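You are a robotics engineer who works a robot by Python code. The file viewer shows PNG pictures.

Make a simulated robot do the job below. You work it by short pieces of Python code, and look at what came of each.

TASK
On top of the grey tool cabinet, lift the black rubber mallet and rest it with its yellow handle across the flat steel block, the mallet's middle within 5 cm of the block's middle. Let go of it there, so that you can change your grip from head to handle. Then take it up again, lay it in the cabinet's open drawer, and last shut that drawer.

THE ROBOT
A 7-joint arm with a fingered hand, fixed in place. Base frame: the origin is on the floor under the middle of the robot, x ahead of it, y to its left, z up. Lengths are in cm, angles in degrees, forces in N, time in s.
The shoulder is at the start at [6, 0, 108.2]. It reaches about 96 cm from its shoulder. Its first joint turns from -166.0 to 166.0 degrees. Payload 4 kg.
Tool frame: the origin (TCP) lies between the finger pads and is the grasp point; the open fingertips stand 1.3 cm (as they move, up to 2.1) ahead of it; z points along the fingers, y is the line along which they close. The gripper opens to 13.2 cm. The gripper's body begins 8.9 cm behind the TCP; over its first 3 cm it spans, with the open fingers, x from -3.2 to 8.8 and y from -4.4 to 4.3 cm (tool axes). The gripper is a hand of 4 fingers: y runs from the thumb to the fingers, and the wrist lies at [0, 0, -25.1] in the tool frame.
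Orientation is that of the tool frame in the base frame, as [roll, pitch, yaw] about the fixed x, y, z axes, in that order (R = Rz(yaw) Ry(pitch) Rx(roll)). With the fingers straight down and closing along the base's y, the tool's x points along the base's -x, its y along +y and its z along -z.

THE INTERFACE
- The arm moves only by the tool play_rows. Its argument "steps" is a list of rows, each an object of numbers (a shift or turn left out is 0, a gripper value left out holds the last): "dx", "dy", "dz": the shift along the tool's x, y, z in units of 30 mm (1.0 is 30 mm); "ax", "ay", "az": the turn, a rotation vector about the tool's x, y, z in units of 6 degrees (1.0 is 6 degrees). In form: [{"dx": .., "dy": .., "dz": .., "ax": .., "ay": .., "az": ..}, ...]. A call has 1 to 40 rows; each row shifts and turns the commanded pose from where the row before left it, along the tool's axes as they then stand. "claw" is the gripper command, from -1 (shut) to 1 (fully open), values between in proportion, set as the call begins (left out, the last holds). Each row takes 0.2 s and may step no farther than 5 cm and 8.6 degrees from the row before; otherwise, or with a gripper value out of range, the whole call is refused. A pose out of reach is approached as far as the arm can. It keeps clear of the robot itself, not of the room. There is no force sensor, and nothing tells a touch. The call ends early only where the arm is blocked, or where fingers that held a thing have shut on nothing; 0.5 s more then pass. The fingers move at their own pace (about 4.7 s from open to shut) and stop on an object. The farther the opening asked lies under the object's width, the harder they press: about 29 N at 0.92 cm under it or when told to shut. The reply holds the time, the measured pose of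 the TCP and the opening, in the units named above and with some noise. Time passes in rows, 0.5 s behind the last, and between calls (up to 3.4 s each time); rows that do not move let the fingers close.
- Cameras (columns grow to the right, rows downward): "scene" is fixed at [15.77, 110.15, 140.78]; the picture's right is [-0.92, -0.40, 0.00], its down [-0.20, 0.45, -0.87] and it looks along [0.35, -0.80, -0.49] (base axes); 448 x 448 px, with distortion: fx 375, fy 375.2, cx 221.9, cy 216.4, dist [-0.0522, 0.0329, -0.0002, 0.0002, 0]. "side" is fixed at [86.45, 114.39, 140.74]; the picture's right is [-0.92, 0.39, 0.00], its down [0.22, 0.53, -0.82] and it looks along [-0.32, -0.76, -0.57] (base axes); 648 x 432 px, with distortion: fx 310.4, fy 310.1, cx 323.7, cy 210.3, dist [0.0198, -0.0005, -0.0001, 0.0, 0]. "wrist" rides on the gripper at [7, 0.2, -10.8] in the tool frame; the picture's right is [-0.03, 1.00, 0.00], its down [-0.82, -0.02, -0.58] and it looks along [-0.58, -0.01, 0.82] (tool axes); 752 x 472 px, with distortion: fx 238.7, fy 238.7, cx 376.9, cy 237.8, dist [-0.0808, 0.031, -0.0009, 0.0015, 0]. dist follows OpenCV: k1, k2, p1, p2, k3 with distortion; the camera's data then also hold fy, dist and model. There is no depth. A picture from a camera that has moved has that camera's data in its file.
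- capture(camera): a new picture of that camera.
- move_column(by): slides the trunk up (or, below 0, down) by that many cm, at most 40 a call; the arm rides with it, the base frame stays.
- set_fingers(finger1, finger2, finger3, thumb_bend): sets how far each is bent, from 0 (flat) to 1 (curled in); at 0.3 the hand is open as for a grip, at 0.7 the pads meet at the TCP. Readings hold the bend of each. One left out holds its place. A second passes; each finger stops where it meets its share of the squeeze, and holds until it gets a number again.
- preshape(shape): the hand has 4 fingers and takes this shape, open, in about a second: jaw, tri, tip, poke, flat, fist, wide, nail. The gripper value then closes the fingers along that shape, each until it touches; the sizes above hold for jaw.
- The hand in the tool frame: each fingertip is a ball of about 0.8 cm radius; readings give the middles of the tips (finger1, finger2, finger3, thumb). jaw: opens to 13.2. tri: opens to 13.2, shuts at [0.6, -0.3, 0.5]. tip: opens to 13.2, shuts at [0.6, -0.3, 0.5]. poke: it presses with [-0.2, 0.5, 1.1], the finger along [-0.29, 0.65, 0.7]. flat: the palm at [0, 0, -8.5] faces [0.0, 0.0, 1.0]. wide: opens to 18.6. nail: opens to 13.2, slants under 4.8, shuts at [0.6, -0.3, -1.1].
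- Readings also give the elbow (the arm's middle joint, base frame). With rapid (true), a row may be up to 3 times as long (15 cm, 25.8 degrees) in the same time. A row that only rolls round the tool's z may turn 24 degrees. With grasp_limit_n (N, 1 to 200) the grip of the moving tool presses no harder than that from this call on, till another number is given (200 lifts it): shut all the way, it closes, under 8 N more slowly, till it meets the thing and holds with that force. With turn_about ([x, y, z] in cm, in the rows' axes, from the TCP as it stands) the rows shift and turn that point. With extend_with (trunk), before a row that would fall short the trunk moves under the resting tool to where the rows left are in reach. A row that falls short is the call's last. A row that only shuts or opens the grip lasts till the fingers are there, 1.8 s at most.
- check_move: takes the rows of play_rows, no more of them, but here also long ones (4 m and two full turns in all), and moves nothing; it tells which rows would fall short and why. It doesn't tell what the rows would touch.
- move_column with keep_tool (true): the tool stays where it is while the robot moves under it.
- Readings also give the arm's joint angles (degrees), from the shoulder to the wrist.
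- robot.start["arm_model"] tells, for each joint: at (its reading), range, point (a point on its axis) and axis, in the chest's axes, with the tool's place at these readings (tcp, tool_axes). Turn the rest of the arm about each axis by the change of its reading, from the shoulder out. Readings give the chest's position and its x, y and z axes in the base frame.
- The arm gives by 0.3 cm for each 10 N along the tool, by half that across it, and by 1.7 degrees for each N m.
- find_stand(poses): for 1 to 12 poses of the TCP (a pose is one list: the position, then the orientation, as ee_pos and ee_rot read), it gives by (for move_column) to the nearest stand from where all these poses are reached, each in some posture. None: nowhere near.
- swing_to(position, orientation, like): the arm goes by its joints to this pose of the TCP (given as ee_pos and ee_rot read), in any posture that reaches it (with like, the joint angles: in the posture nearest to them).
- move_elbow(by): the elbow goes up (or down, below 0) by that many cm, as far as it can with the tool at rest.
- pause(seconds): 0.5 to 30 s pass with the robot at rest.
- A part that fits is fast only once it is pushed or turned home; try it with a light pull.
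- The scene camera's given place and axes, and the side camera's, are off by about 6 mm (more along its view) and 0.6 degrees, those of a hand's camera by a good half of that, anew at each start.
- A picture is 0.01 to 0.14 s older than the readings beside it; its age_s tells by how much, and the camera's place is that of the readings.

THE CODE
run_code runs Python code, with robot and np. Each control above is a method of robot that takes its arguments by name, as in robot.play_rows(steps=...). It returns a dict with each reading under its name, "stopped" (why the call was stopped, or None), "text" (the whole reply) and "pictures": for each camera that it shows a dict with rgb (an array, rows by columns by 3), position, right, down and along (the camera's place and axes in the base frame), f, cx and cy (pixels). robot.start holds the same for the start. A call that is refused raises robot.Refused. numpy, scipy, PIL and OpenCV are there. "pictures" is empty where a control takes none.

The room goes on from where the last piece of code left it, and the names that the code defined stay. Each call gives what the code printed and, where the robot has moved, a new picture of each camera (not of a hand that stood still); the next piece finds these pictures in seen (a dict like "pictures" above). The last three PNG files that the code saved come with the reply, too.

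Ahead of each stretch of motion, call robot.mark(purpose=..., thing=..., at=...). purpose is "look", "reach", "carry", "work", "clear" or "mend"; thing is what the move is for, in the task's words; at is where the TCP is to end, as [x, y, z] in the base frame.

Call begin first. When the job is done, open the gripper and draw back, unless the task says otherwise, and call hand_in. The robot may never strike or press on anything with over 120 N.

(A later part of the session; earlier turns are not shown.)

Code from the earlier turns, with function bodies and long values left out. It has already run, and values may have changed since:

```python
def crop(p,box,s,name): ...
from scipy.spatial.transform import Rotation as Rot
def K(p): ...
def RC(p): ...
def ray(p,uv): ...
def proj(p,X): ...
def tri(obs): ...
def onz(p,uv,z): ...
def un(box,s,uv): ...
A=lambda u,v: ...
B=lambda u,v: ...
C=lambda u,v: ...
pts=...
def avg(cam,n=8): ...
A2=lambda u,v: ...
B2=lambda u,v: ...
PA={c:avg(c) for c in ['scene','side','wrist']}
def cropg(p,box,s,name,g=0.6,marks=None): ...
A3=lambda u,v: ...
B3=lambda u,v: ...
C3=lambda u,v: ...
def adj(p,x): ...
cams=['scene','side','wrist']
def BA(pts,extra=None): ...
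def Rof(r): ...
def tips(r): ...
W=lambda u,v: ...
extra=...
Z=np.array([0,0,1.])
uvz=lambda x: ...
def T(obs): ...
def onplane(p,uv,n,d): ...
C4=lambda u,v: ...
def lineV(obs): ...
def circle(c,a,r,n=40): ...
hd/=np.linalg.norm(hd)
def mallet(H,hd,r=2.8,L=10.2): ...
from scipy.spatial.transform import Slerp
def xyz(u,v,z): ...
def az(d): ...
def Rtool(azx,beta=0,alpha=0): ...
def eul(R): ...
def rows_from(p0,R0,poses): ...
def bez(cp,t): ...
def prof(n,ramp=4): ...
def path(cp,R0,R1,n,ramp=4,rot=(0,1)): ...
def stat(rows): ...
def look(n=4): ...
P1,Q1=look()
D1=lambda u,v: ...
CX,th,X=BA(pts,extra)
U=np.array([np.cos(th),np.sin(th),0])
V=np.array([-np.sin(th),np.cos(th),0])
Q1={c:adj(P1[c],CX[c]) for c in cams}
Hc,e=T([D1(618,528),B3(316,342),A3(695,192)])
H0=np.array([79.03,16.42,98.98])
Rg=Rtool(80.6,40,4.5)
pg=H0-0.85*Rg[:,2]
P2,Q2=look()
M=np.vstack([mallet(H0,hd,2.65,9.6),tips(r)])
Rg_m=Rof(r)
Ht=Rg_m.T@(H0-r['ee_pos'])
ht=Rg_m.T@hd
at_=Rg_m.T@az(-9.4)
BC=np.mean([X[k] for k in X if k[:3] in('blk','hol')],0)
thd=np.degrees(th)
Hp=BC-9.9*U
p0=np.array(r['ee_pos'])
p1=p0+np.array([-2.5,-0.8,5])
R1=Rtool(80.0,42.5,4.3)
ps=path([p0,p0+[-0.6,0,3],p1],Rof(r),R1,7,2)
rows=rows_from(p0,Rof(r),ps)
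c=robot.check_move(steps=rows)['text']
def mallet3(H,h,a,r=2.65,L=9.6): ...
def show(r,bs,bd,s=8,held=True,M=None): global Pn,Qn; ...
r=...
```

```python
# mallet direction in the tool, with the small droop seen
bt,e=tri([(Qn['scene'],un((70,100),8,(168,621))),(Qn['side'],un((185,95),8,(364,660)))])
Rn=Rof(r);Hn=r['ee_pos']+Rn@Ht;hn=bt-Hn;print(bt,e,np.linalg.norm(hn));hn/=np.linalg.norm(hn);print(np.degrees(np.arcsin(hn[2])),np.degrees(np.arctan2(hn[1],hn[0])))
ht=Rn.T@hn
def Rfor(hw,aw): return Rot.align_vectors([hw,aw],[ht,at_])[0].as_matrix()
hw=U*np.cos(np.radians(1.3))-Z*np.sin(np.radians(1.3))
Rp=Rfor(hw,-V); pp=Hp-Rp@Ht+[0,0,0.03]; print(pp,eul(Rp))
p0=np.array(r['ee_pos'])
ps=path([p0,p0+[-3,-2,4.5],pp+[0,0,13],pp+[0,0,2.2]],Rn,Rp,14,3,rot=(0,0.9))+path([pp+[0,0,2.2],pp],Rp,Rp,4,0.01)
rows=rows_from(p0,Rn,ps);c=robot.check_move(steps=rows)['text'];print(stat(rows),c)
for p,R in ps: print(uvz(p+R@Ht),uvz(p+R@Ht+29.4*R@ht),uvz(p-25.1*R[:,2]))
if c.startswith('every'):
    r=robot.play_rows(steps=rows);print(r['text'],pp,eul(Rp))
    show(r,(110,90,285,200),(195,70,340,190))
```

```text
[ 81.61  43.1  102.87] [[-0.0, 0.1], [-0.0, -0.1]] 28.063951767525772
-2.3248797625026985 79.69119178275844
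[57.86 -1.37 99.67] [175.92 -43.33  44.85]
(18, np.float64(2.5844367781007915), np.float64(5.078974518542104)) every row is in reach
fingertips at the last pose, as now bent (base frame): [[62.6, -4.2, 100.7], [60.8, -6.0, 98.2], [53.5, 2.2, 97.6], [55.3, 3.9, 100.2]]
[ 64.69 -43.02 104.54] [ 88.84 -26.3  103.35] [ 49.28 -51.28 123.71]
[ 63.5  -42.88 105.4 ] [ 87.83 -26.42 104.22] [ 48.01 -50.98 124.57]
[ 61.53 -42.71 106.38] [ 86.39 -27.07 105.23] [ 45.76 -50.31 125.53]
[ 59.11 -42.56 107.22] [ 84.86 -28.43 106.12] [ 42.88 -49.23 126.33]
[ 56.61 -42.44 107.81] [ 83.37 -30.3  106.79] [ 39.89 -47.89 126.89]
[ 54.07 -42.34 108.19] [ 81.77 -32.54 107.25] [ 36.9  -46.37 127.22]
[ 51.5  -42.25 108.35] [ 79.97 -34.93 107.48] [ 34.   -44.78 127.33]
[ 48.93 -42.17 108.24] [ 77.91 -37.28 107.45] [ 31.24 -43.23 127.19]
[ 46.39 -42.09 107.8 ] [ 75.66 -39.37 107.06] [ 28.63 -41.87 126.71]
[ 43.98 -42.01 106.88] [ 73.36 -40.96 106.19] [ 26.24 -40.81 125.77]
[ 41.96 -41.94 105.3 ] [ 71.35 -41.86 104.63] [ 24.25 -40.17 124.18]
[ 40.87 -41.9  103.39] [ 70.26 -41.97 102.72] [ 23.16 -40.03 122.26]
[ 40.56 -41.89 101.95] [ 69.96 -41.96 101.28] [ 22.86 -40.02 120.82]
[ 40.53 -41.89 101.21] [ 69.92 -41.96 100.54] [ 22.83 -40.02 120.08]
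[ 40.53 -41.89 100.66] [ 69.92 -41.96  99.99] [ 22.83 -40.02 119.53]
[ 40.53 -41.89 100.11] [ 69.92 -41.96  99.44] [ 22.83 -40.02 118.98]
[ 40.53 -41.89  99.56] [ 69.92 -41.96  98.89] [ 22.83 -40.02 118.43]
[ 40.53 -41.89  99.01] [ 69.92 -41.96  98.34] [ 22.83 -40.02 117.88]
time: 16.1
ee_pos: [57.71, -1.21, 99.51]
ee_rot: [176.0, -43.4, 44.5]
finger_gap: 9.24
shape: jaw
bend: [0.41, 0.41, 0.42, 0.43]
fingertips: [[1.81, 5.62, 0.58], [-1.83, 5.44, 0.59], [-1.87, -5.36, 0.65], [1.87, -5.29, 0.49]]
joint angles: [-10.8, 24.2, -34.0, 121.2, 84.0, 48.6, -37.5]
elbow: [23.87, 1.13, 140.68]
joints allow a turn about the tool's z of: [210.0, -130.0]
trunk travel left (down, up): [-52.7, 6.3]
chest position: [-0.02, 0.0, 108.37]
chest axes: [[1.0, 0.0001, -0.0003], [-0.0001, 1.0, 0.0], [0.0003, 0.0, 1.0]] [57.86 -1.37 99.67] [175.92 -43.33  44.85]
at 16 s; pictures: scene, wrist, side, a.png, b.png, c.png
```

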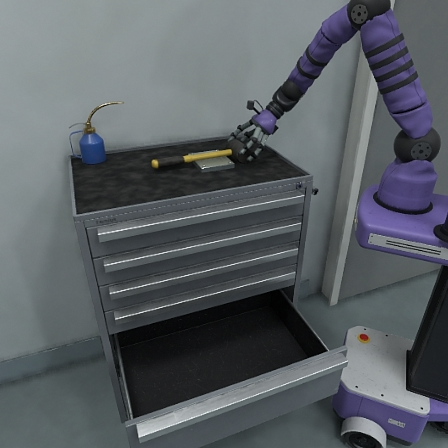

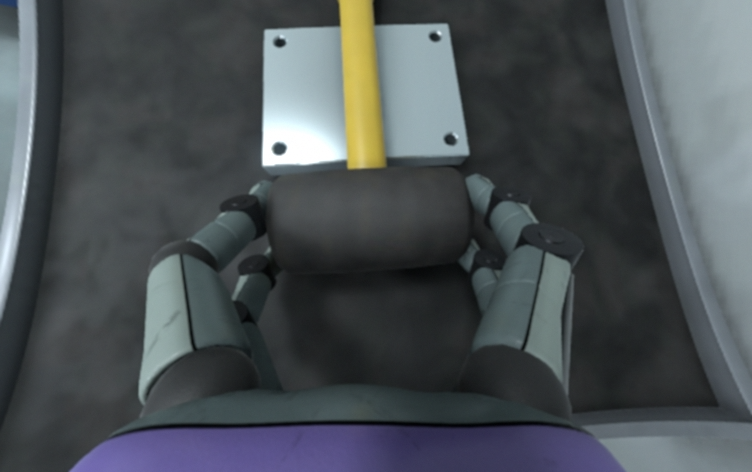

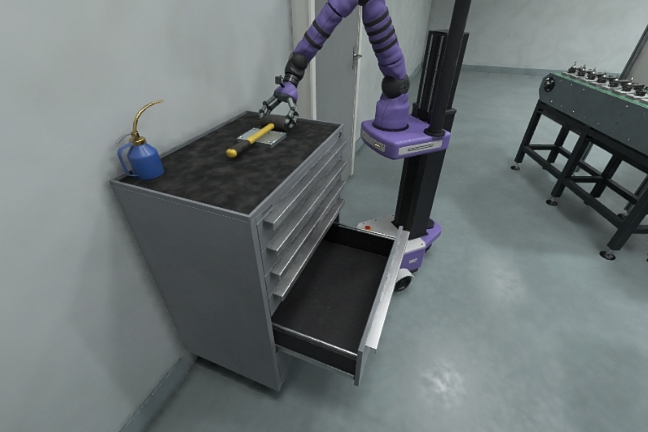

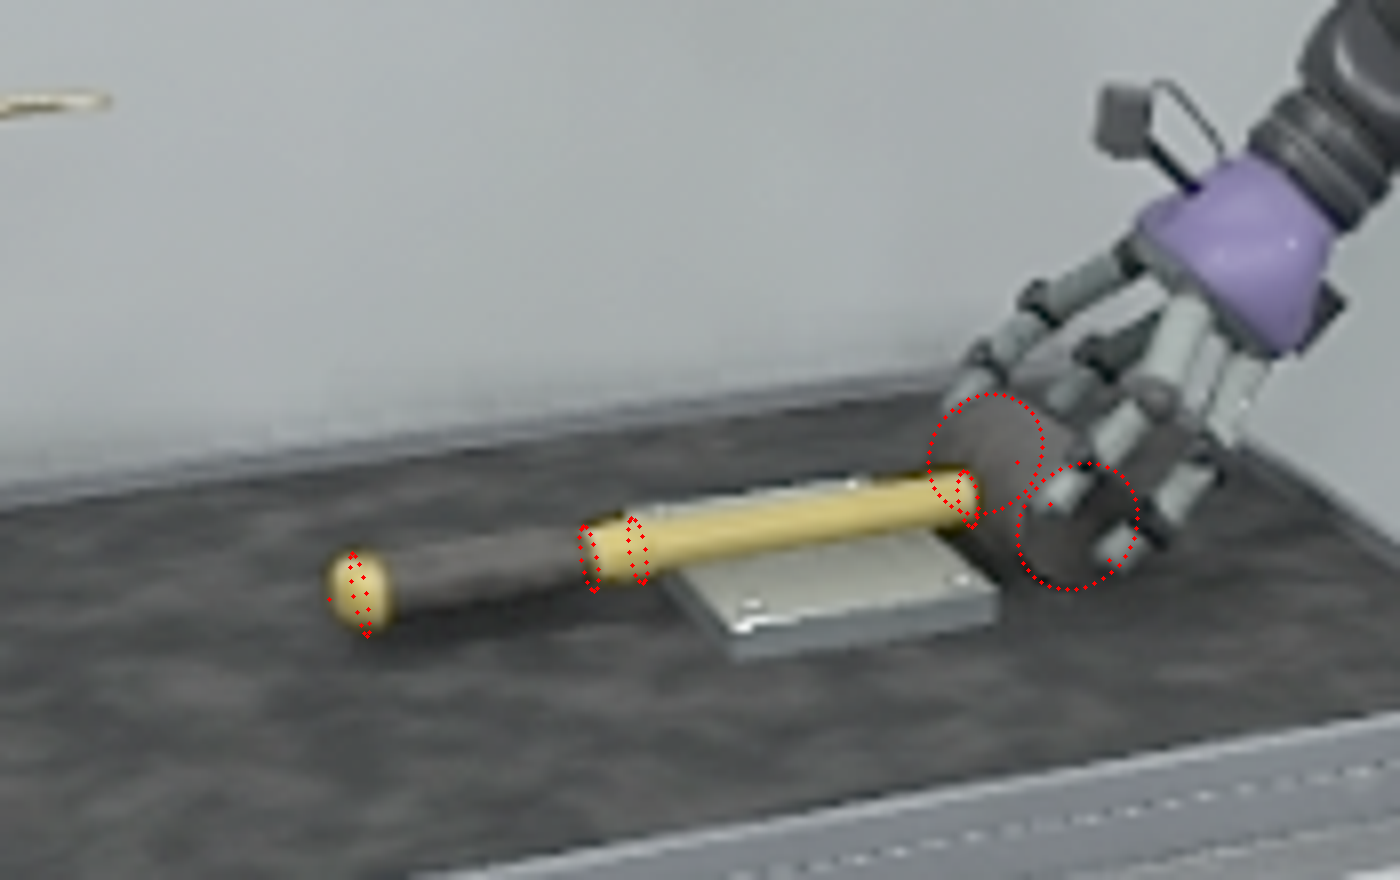

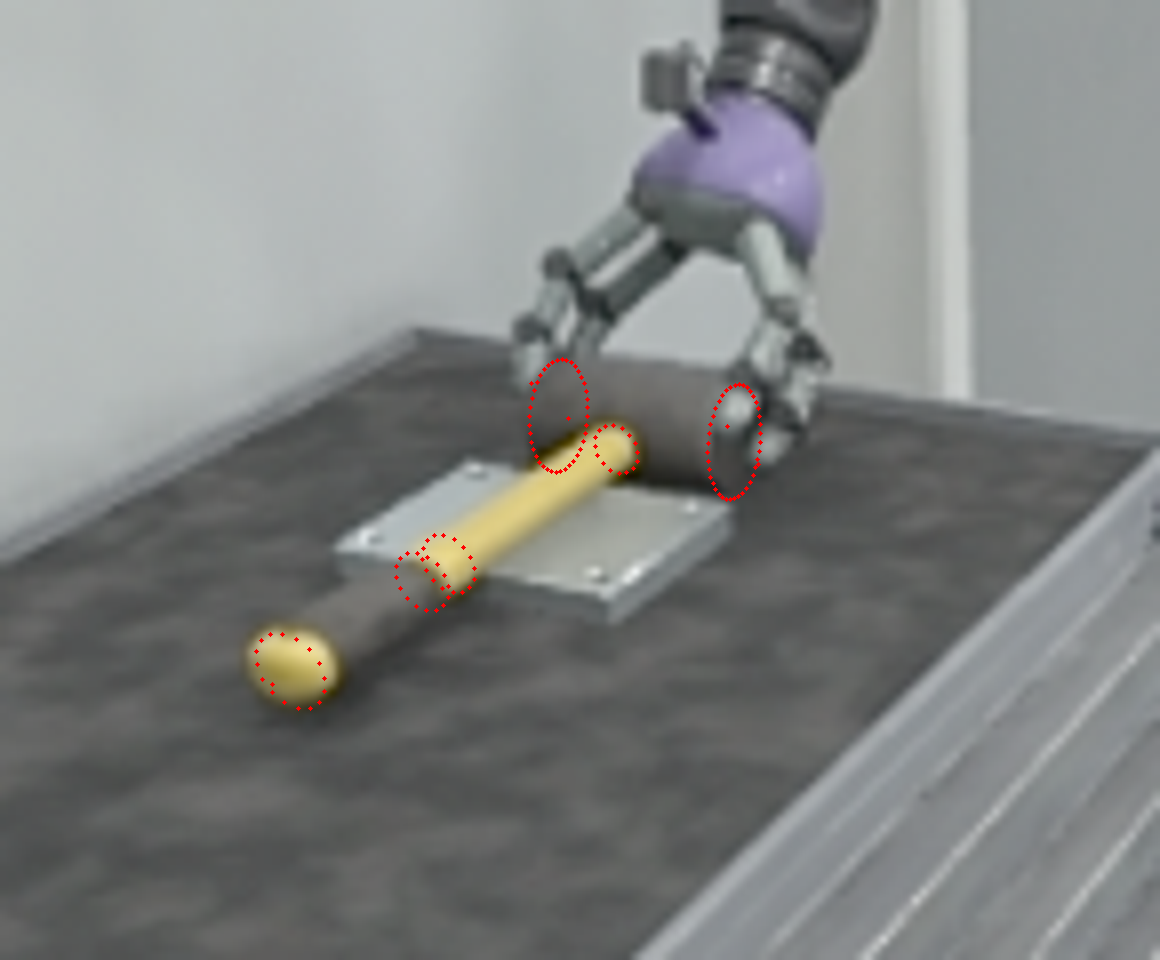

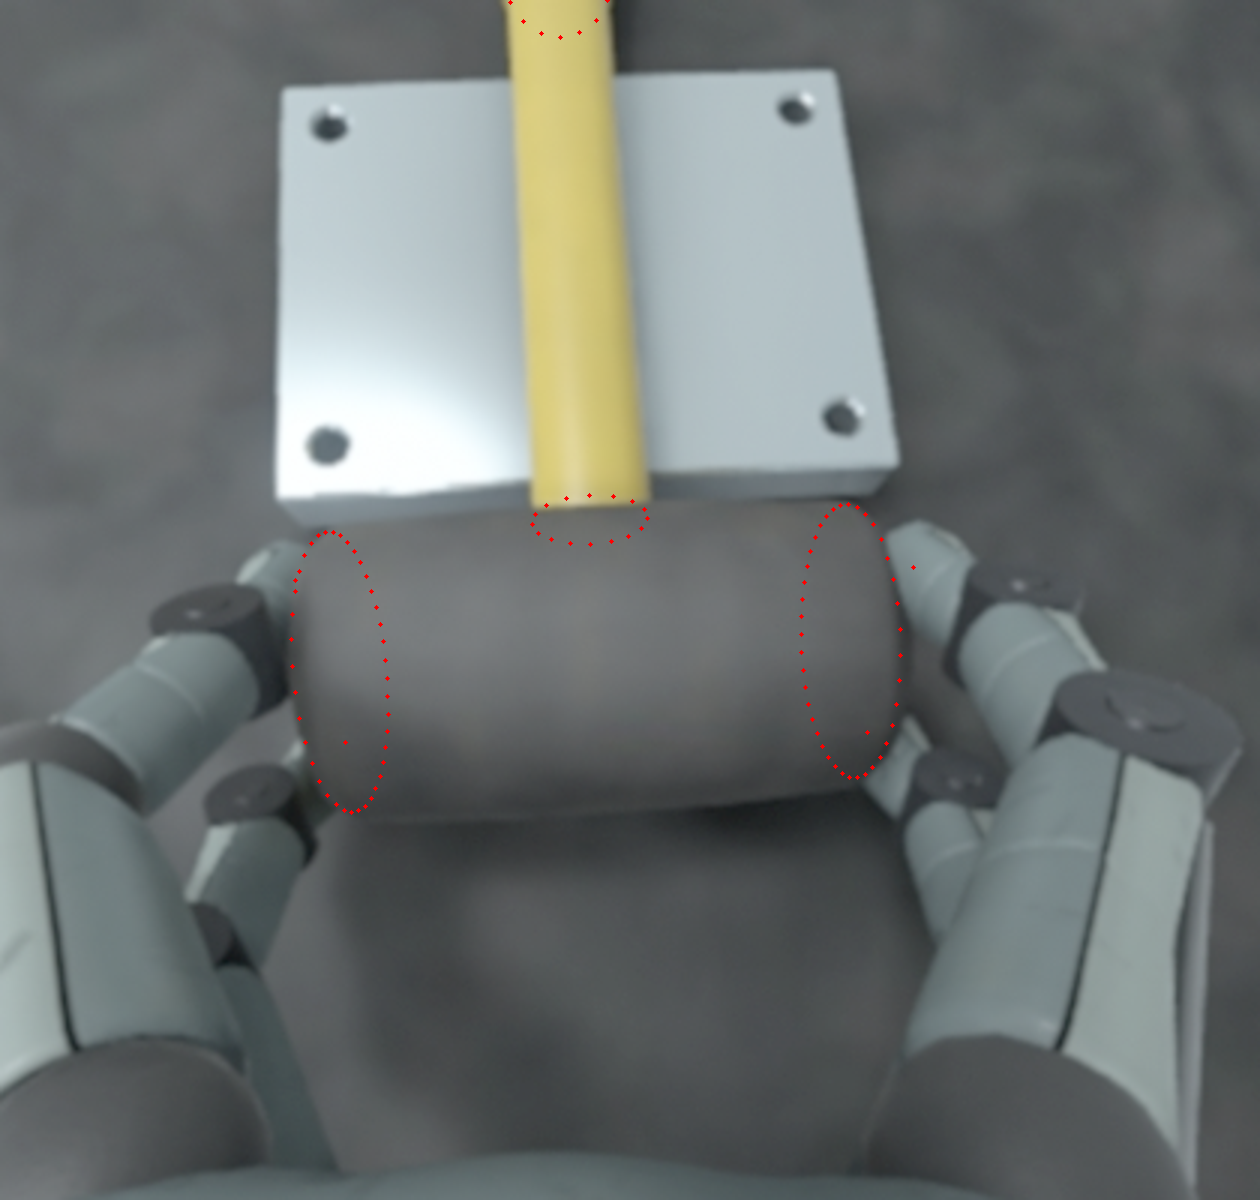

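```python
P3,Q3=Pn,Qn; r_place=r
Rn=Rof(r);H1=r['ee_pos']+Rn@Ht;h1=Rn@ht;a1=Rn@at_;print(uvz(H1),h1)
p0=np.array(r['ee_pos']); Rv=Rtool(thd); hov=H1+8*U; hov[2]=104.0
robot.mark(purpose='clear',thing='black rubber mallet',at=[float(v) for v in hov.round(1)])
r=robot.play_rows(steps=[{}],claw=0.9);print(r['text'])
p0=np.array(r['ee_pos'])
ps=path([p0,p0+[0,0,4.5],hov-4*U+[0,0,1.2],hov],Rof(r),Rv,10,2.5)
rows=rows_from(p0,Rof(r),ps);c=robot.check_move(steps=rows)['text'];print(stat(rows),c)
if c.startswith('every') and r['finger_gap']>12:
    r=robot.play_rows(steps=rows);print(r['text'],hov)
    show(r,(110,90,285,200),(195,70,340,190),M=np.vstack([mallet3(H1,h1,a1),tips(r)]+[X[k] for k in X if k[:3] in('blk','hol')]))
```

```text
[ 40.54 -41.67  98.85] [ 0.71  0.7  -0.02]
time: 17.6
ee_pos: [57.69, -1.24, 99.55]
ee_rot: [176.0, -43.4, 44.5]
finger_gap: 12.75
shape: jaw
bend: [0.32, 0.32, 0.32, 0.32]
fingertips: [[1.69, 7.05, 0.57], [-1.8, 7.13, 0.61], [-1.82, -7.03, 0.55], [1.82, -7.11, 0.55]]
joint angles: [-10.8, 24.3, -33.9, 121.2, 84.1, 48.5, -37.6]
elbow: [24.02, 1.48, 140.65]
joints allow a turn about the tool's z of: [210.0, -130.0]
trunk travel left (down, up): [-52.7, 6.3]
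chest position: [-0.03, 0.0, 108.37]
chest axes: [[1.0, 0.0001, -0.0002], [-0.0001, 1.0, 0.0], [0.0002, 0.0, 1.0]]
(10, np.float64(1.424773276700542), np.float64(5.448868939513961)) every row is in reach
fingertips at the last pose, as now bent (base frame): [[70.1, 1.0, 103.5], [67.5, -1.5, 103.4], [57.5, 8.6, 103.4], [60.0, 11.1, 103.5]]
time: 20.1
ee_pos: [63.71, 4.96, 103.85]
ee_rot: [-179.9, -0.2, 45.1]
finger_gap: 12.75
shape: jaw
bend: [0.32, 0.32, 0.32, 0.32]
fingertips: [[1.69, 7.05, 0.57], [-1.8, 7.13, 0.61], [-1.82, -7.03, 0.55], [1.82, -7.11, 0.55]]
joint angles: [-30.0, 44.5, -47.5, 70.4, 32.1, 78.1, 29.8]
elbow: [31.3, 11.43, 132.8]
joints allow a turn about the tool's z of: [160.0, -230.0]
trunk travel left (down, up): [-52.7, 6.3]
chest position: [0.09, 0.02, 108.31]
chest axes: [[1.0, 0.0001, -0.0002], [-0.0001, 1.0, -0.0001], [0.0002, 0.0001, 1.0]] [ 63.79   4.77 104.  ]
at 20 s; pictures: scene, wrist, side, a.png, b.png, c.png
```

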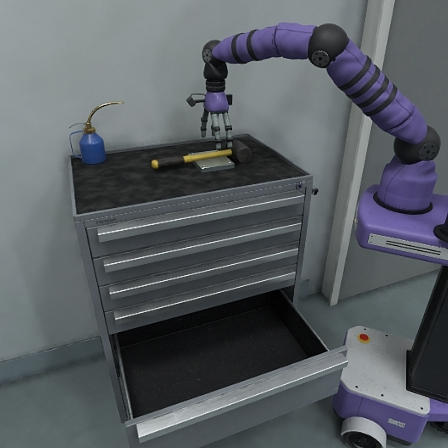

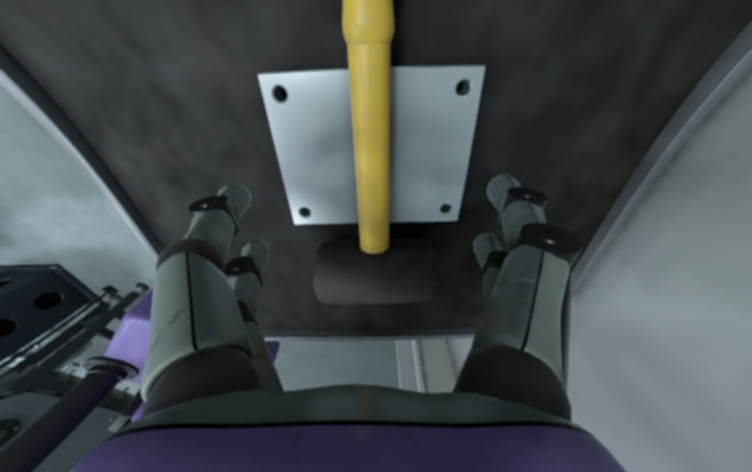

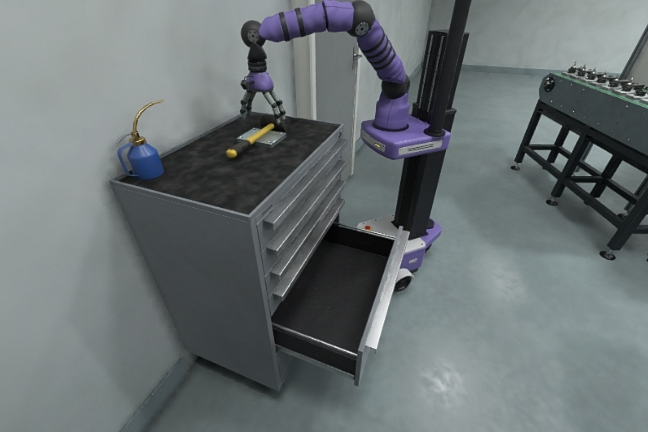

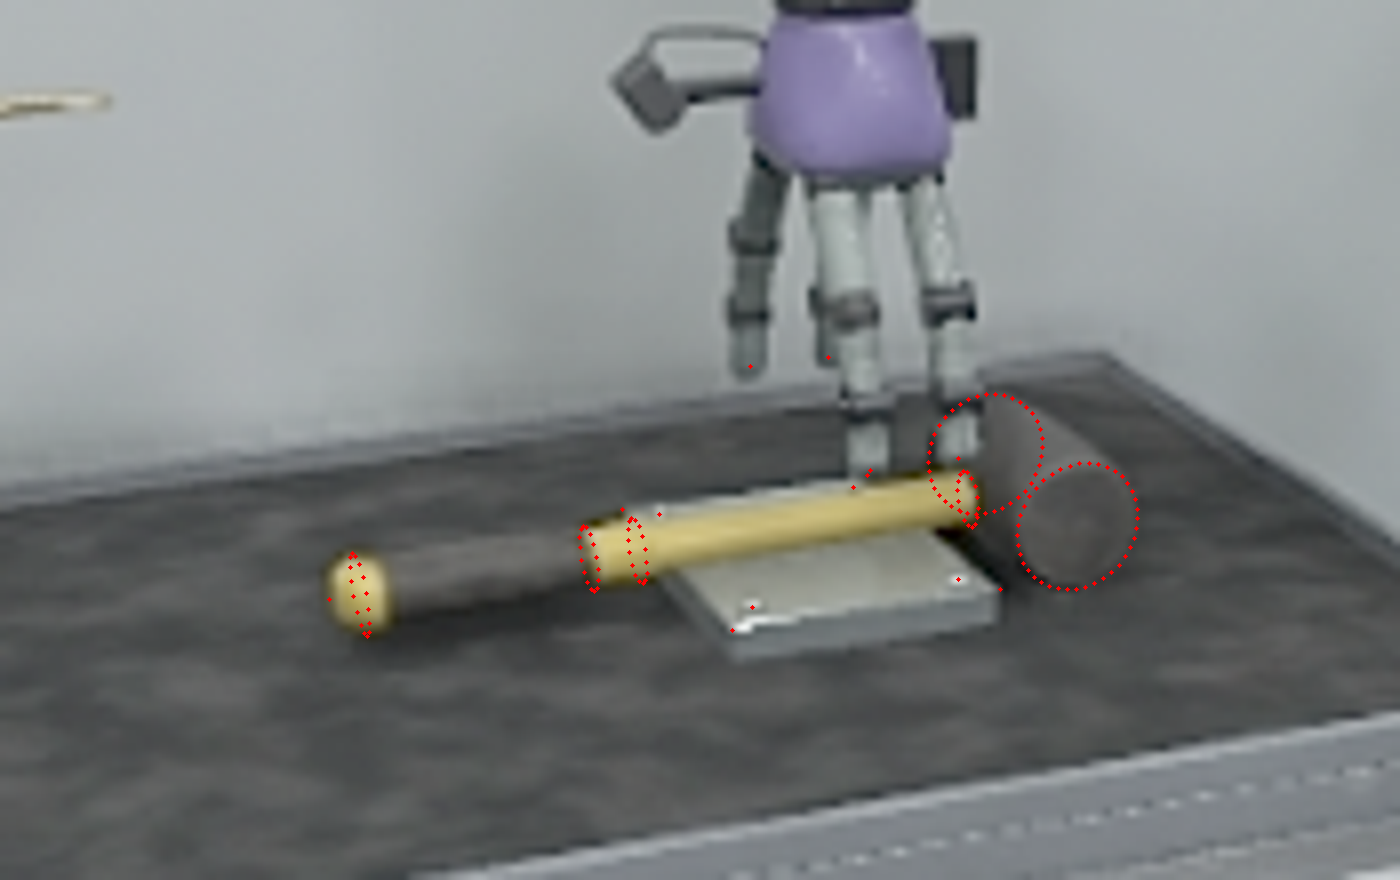

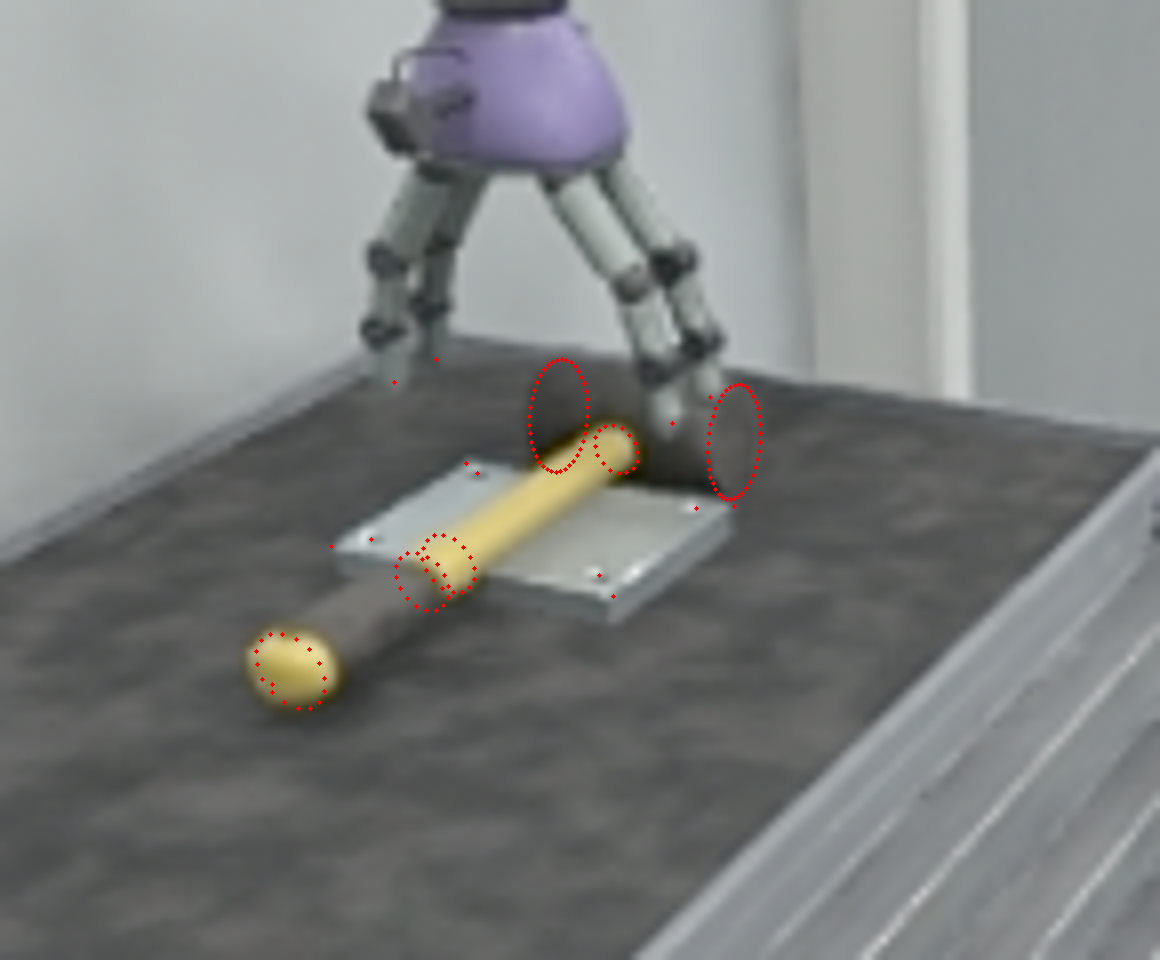

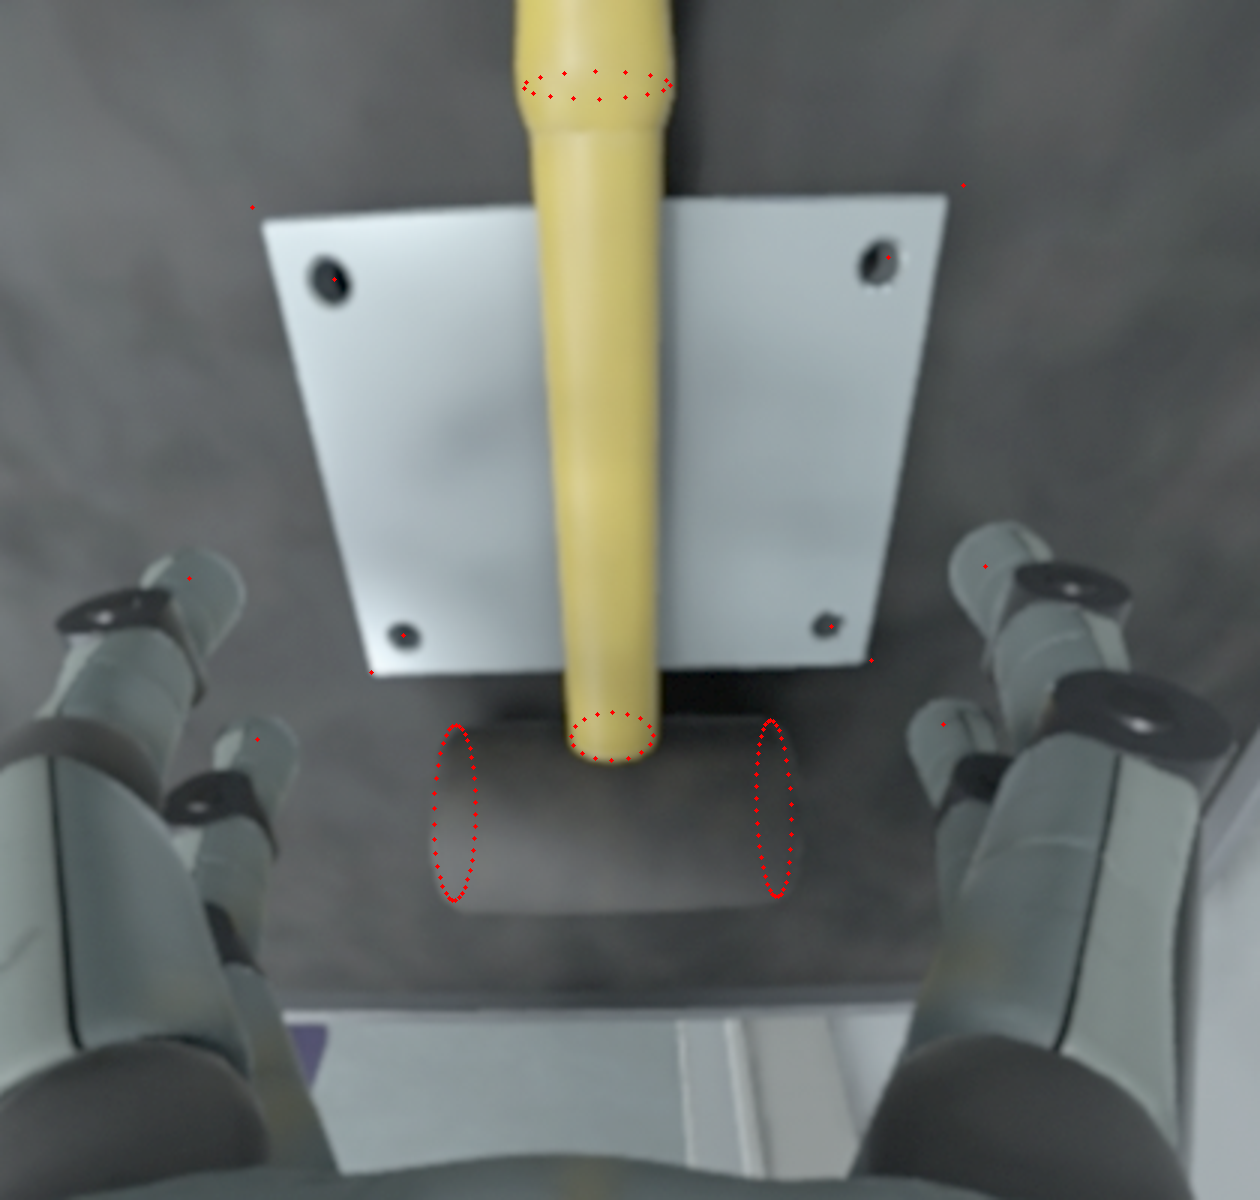

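```python
P4,Q4=Pn,Qn
D3=lambda u,v:(P3['wrist'],un((170,0),3,(u,v)))
D4=lambda u,v:(P4['wrist'],un((170,0),3,(u,v)))
new={'blk FL':[D3(282,88),D4(262,221)],'blk BL':[D3(835,70),D4(948,195)],'blk FR':[D3(276,498),D4(373,677)],'blk BR':[D3(899,463),D4(867,662)],
'hole FL':[D3(329,123),D4(330,281)],'hole BL':[D3(796,107),D4(880,262)],'hole FR':[D3(328,445),D4(404,636)],'hole BR':[D3(843,416),D4(828,625)]}
for k,o in new.items():
    x,e=T(o);print(k,uvz(x),e)
BC=np.mean([T(o)[0] for o in new.values()],0);print(uvz(BC))
mid=H1+h1*13.3;print('mallet middle offset',np.linalg.norm((mid-BC)[:2]))
for a,b in [((536,205),(664,200)),((551,440),(660,440)),((564,668),(660,668))]:
    l,rr=[uvz(onz(Q4['wrist'],D4(*q)[1],98.6)) for q in(a,b)];print(l,rr,(l+rr)/2,l[1]-rr[1])
print(uvz(np.array(r['ee_pos'])))
print([robot.capture(camera='wrist')['pictures']['wrist']['position'] for _ in range(4)])
```

```text
blk FL [ 55.73 -34.82  97.57] [[-0.1, -0.0], [0.1, 0.0]]
blk BL [ 55.86 -48.77  97.53] [[0.1, -0.0], [-0.1, 0.0]]
blk FR [ 44.77 -34.92  97.76] [[-0.5, -0.1], [0.4, -0.1]]
blk BR [ 44.9  -48.89  97.59] [[1.1, -0.2], [-0.8, -0.2]]
hole FL [ 54.6  -36.    97.61] [[-0.0, -0.0], [0.1, 0.0]]
hole BL [ 54.69 -47.6   97.57] [[-0.0, 0.0], [0.1, 0.0]]
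hole FR [ 46.01 -36.03  97.63] [[-0.3, -0.0], [0.3, -0.1]]
hole BR [ 46.09 -47.66  97.6 ] [[0.1, -0.0], [-0.1, -0.0]]
[ 50.33 -41.84  97.61]
mallet middle offset 3.500536549364989
[ 55.78 -40.58  98.6 ] [ 55.8  -43.01  98.6 ] [ 55.79 -41.8   98.6 ] 2.4225837296403583
[ 51.39 -40.56  98.6 ] [ 51.33 -42.97  98.6 ] [ 51.36 -41.77  98.6 ] 2.4089846216109905
[ 45.46 -40.47  98.6 ] [ 45.41 -43.03  98.6 ] [ 45.44 -41.75  98.6 ] 2.560310298236544
[ 48.61 -41.48 103.85]
[array([ 68.75,   9.5 , 114.82]), array([ 68.75,   9.5 , 114.82]), array([ 68.75,   9.5 , 114.82]), array([ 68.75,   9.5 , 114.82])]
at 20 s; pictures: none, as the robot has not moved
```

```python
pg2=xyz(48.3,-41.76,99.15)
robot.mark(purpose='reach',thing='yellow handle of the mallet',at=[float(v) for v in pg2.round(1)])
p0=np.array(r['ee_pos']);R0=Rof(r);sl=Slerp([0,1],Rot.from_matrix([R0,Rv]))
n=15;ss=[np.sin(np.pi/2*(i+1)/n)**1.3 for i in range(n)]
ps=[(p0+(pg2-p0)*s,sl(min(s,1)).as_matrix()) for s in ss]
rows=rows_from(p0,R0,ps)
r=robot.play_rows(steps=rows,claw=-0.35);print(r['text'],uvz(np.array(r['ee_pos'])));print([uvz(t) for t in tips(r)])
tz=tips(r)[:,2]
if r['stopped'] is None and 98.38<tz.mean()<98.7:
    r=robot.play_rows(steps=[{}],claw=-1);print(r['text']);print([uvz(t) for t in tips(r)])
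show(r,(110,90,285,200),(195,70,340,190),M=np.vstack([mallet3(H1,h1,a1),tips(r)]))
```

```text
time: 23.2
ee_pos: [63.84, 4.41, 99.29]
ee_rot: [179.7, 0.0, 45.1]
finger_gap: 4.34
shape: jaw
bend: [0.57, 0.57, 0.57, 0.56]
fingertips: [[1.81, 2.83, 0.54], [-1.8, 2.92, 0.47], [-1.82, -2.95, 0.52], [1.86, -2.94, 0.48]]
joint angles: [-30.0, 46.5, -45.9, 75.2, 33.1, 71.6, 28.1]
elbow: [31.95, 11.81, 131.84]
joints allow a turn about the tool's z of: [160.0, -250.0]
trunk travel left (down, up): [-52.7, 6.3]
chest position: [0.1, 0.02, 108.31]
chest axes: [[1.0, 0.0001, -0.0003], [-0.0001, 1.0, -0.0001], [0.0003, 0.0001, 1.0]] [ 48.32 -41.96  99.29]
[array([ 50.14, -44.78,  98.76]), array([ 46.53, -44.88,  98.84]), array([ 46.49, -39.01,  98.75]), array([ 50.17, -39.01,  98.79])]
at 23 s; pictures: scene, wrist, side, a.png, b.png, c.png
```

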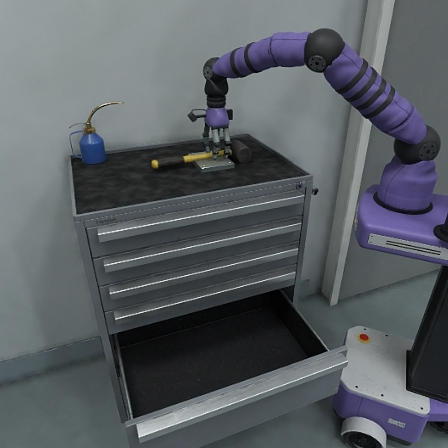

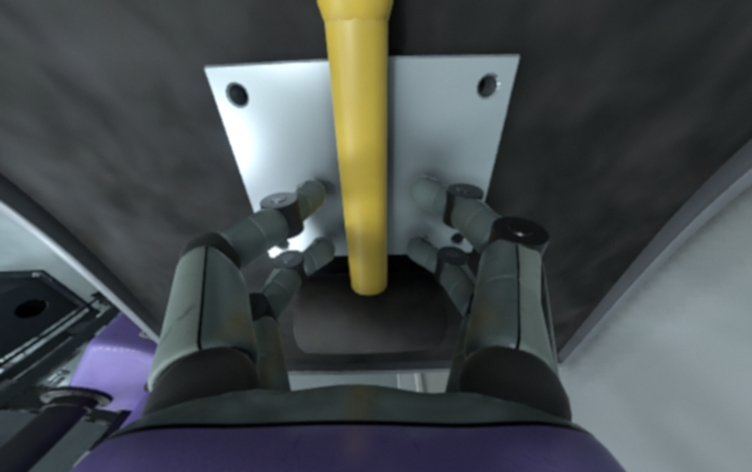

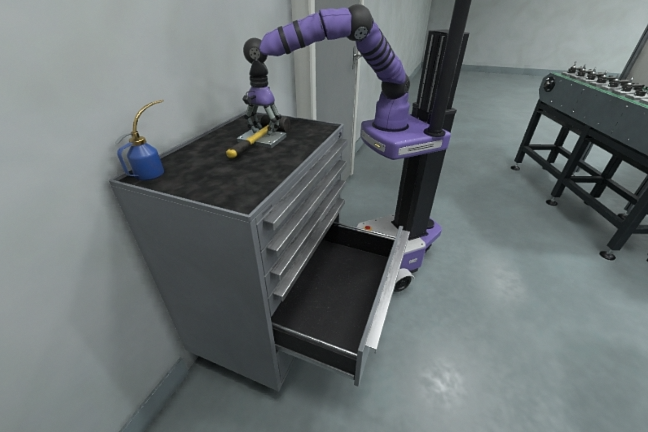

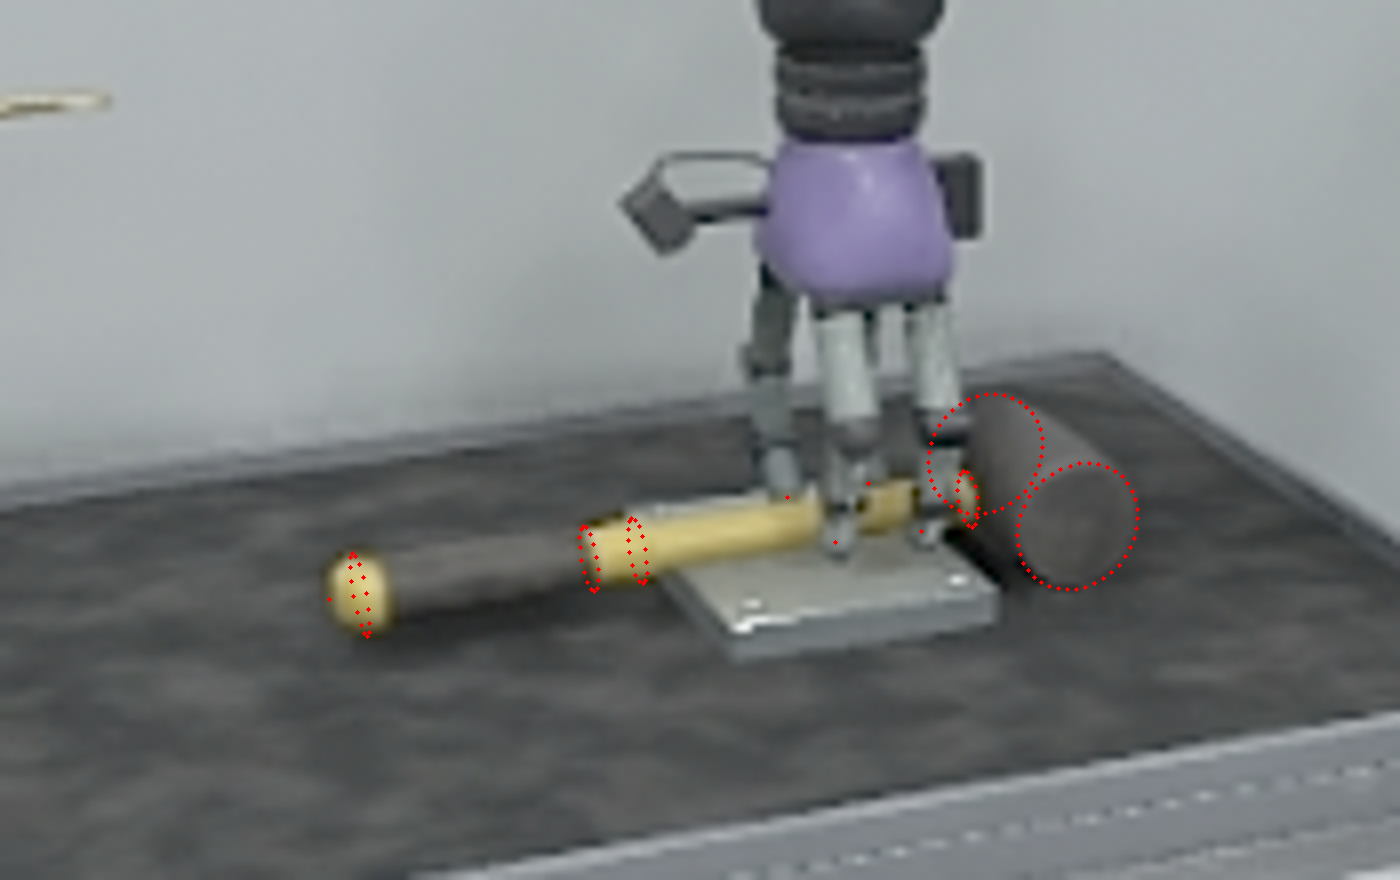

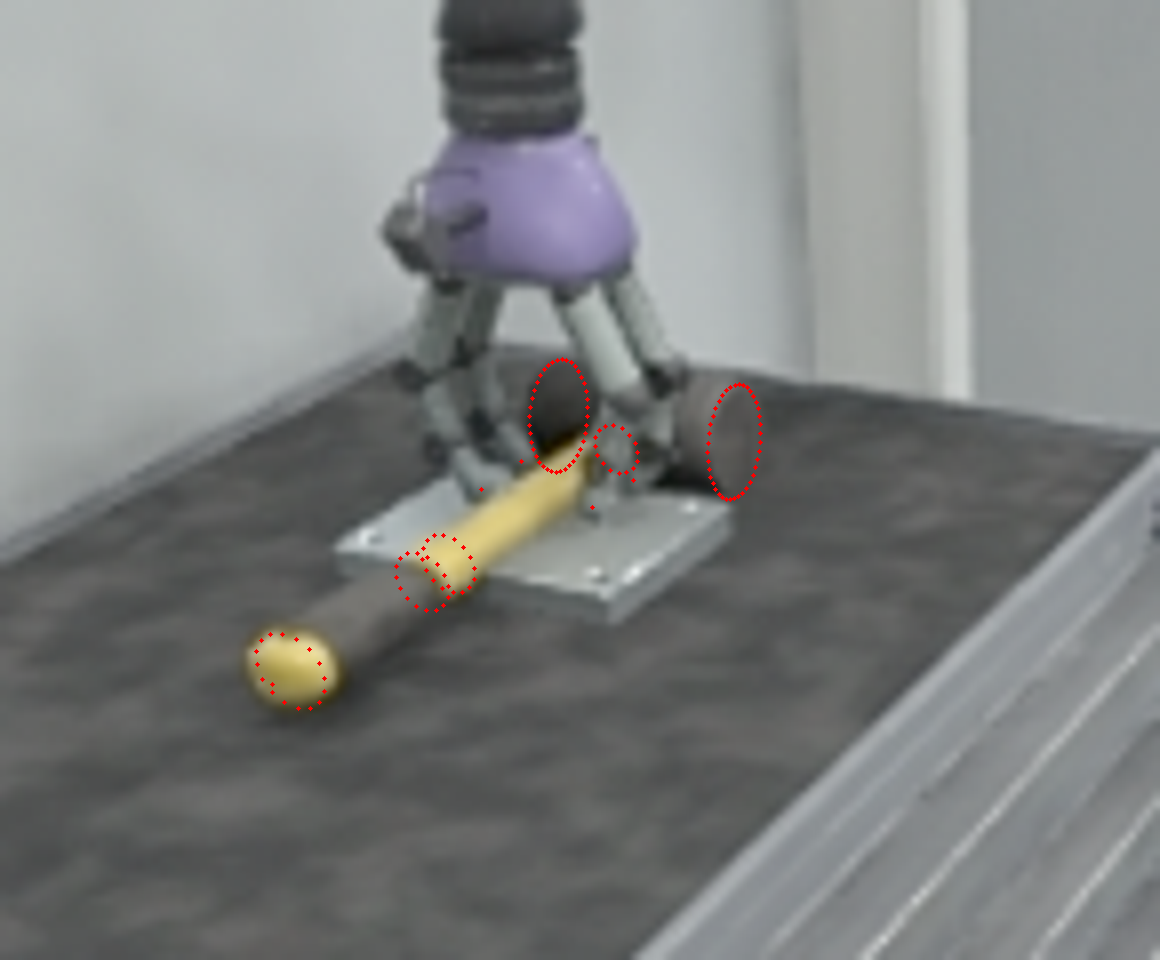

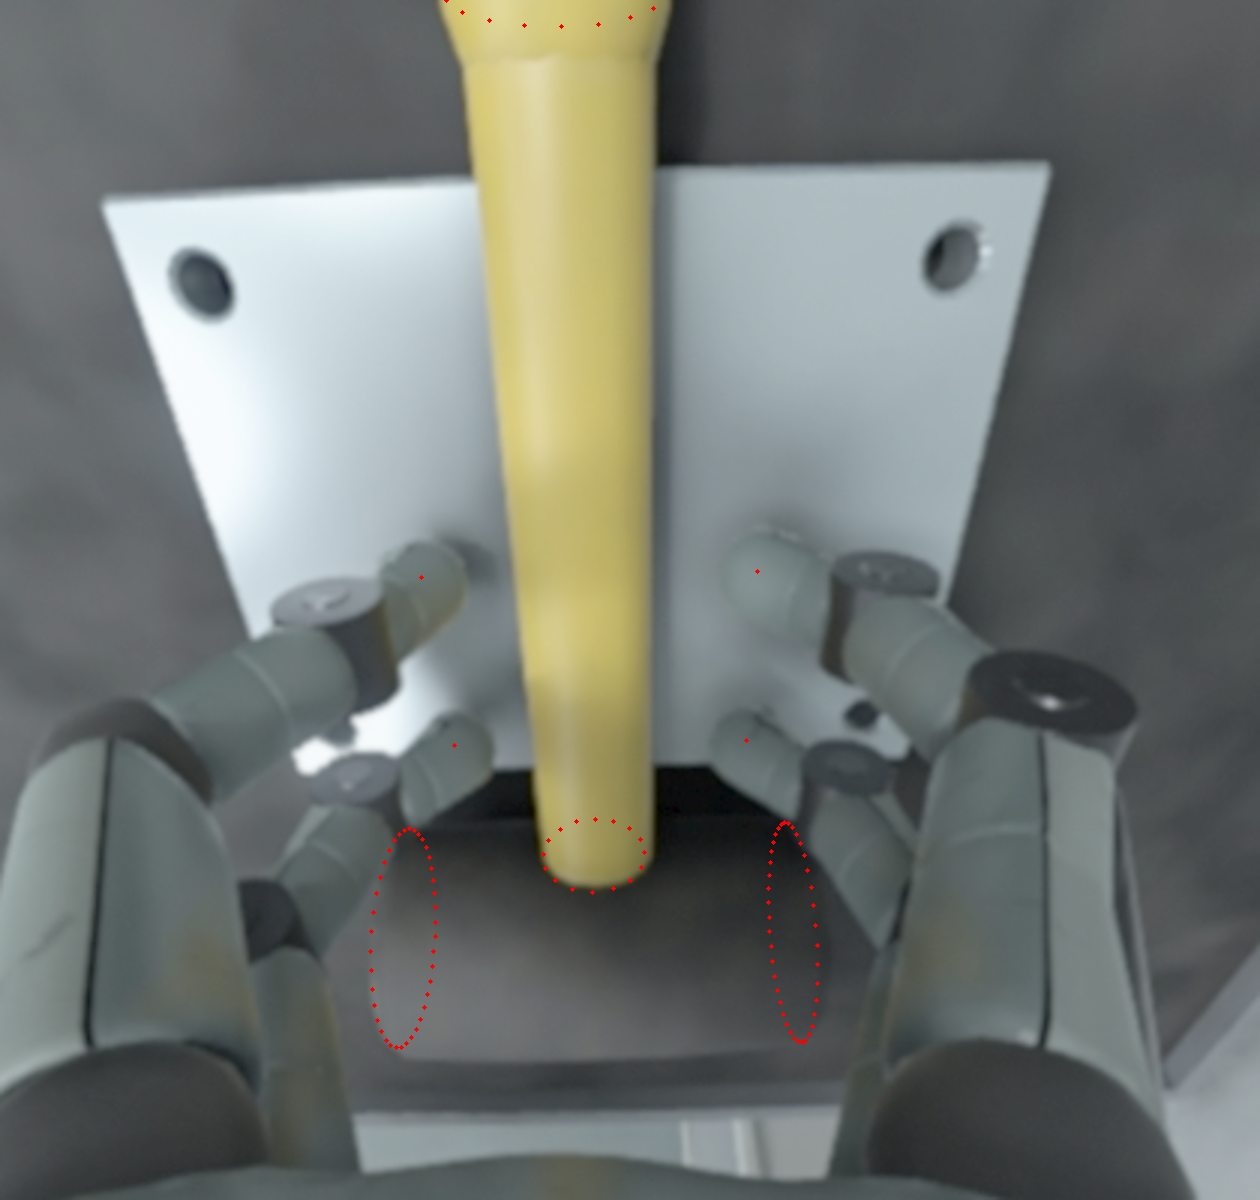

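```python
p0=np.array(r['ee_pos']);R0=Rof(r)
rows=rows_from(p0,R0,[(p0+0.12*V-0.3*Z,R0)])+[{}]*6
r=robot.play_rows(steps=rows,claw=-1);print(r['text']);print([uvz(t) for t in tips(r)])
show(r,(110,90,285,200),(195,70,340,190),M=np.vstack([mallet3(H1,h1,a1),tips(r)]))
```

```text
time: 25.0
ee_pos: [63.69, 4.48, 98.93]
ee_rot: [179.7, -0.1, 45.0]
finger_gap: 2.0
shape: jaw
bend: [0.66, 0.66, 0.65, 0.64]
fingertips: [[1.77, 1.58, 0.54], [-1.88, 1.49, 0.36], [-1.79, -1.66, 0.39], [1.76, -1.57, 0.38]]
joint angles: [-30.1, 46.5, -45.8, 75.8, 33.3, 70.9, 28.0]
elbow: [31.95, 11.81, 131.84]
joints allow a turn about the tool's z of: [160.0, -250.0]
trunk travel left (down, up): [-52.7, 6.3]
chest position: [0.1, 0.02, 108.3]
chest axes: [[1.0, 0.0001, -0.0003], [-0.0001, 1.0, -0.0001], [0.0003, 0.0001, 1.0]]
[array([ 50.03, -43.38,  98.4 ]), array([ 46.38, -43.3 ,  98.57]), array([ 46.47, -40.15,  98.53]), array([ 50.02, -40.23,  98.54])]
at 25 s; pictures: scene, wrist, side, a.png, b.png, c.png
```

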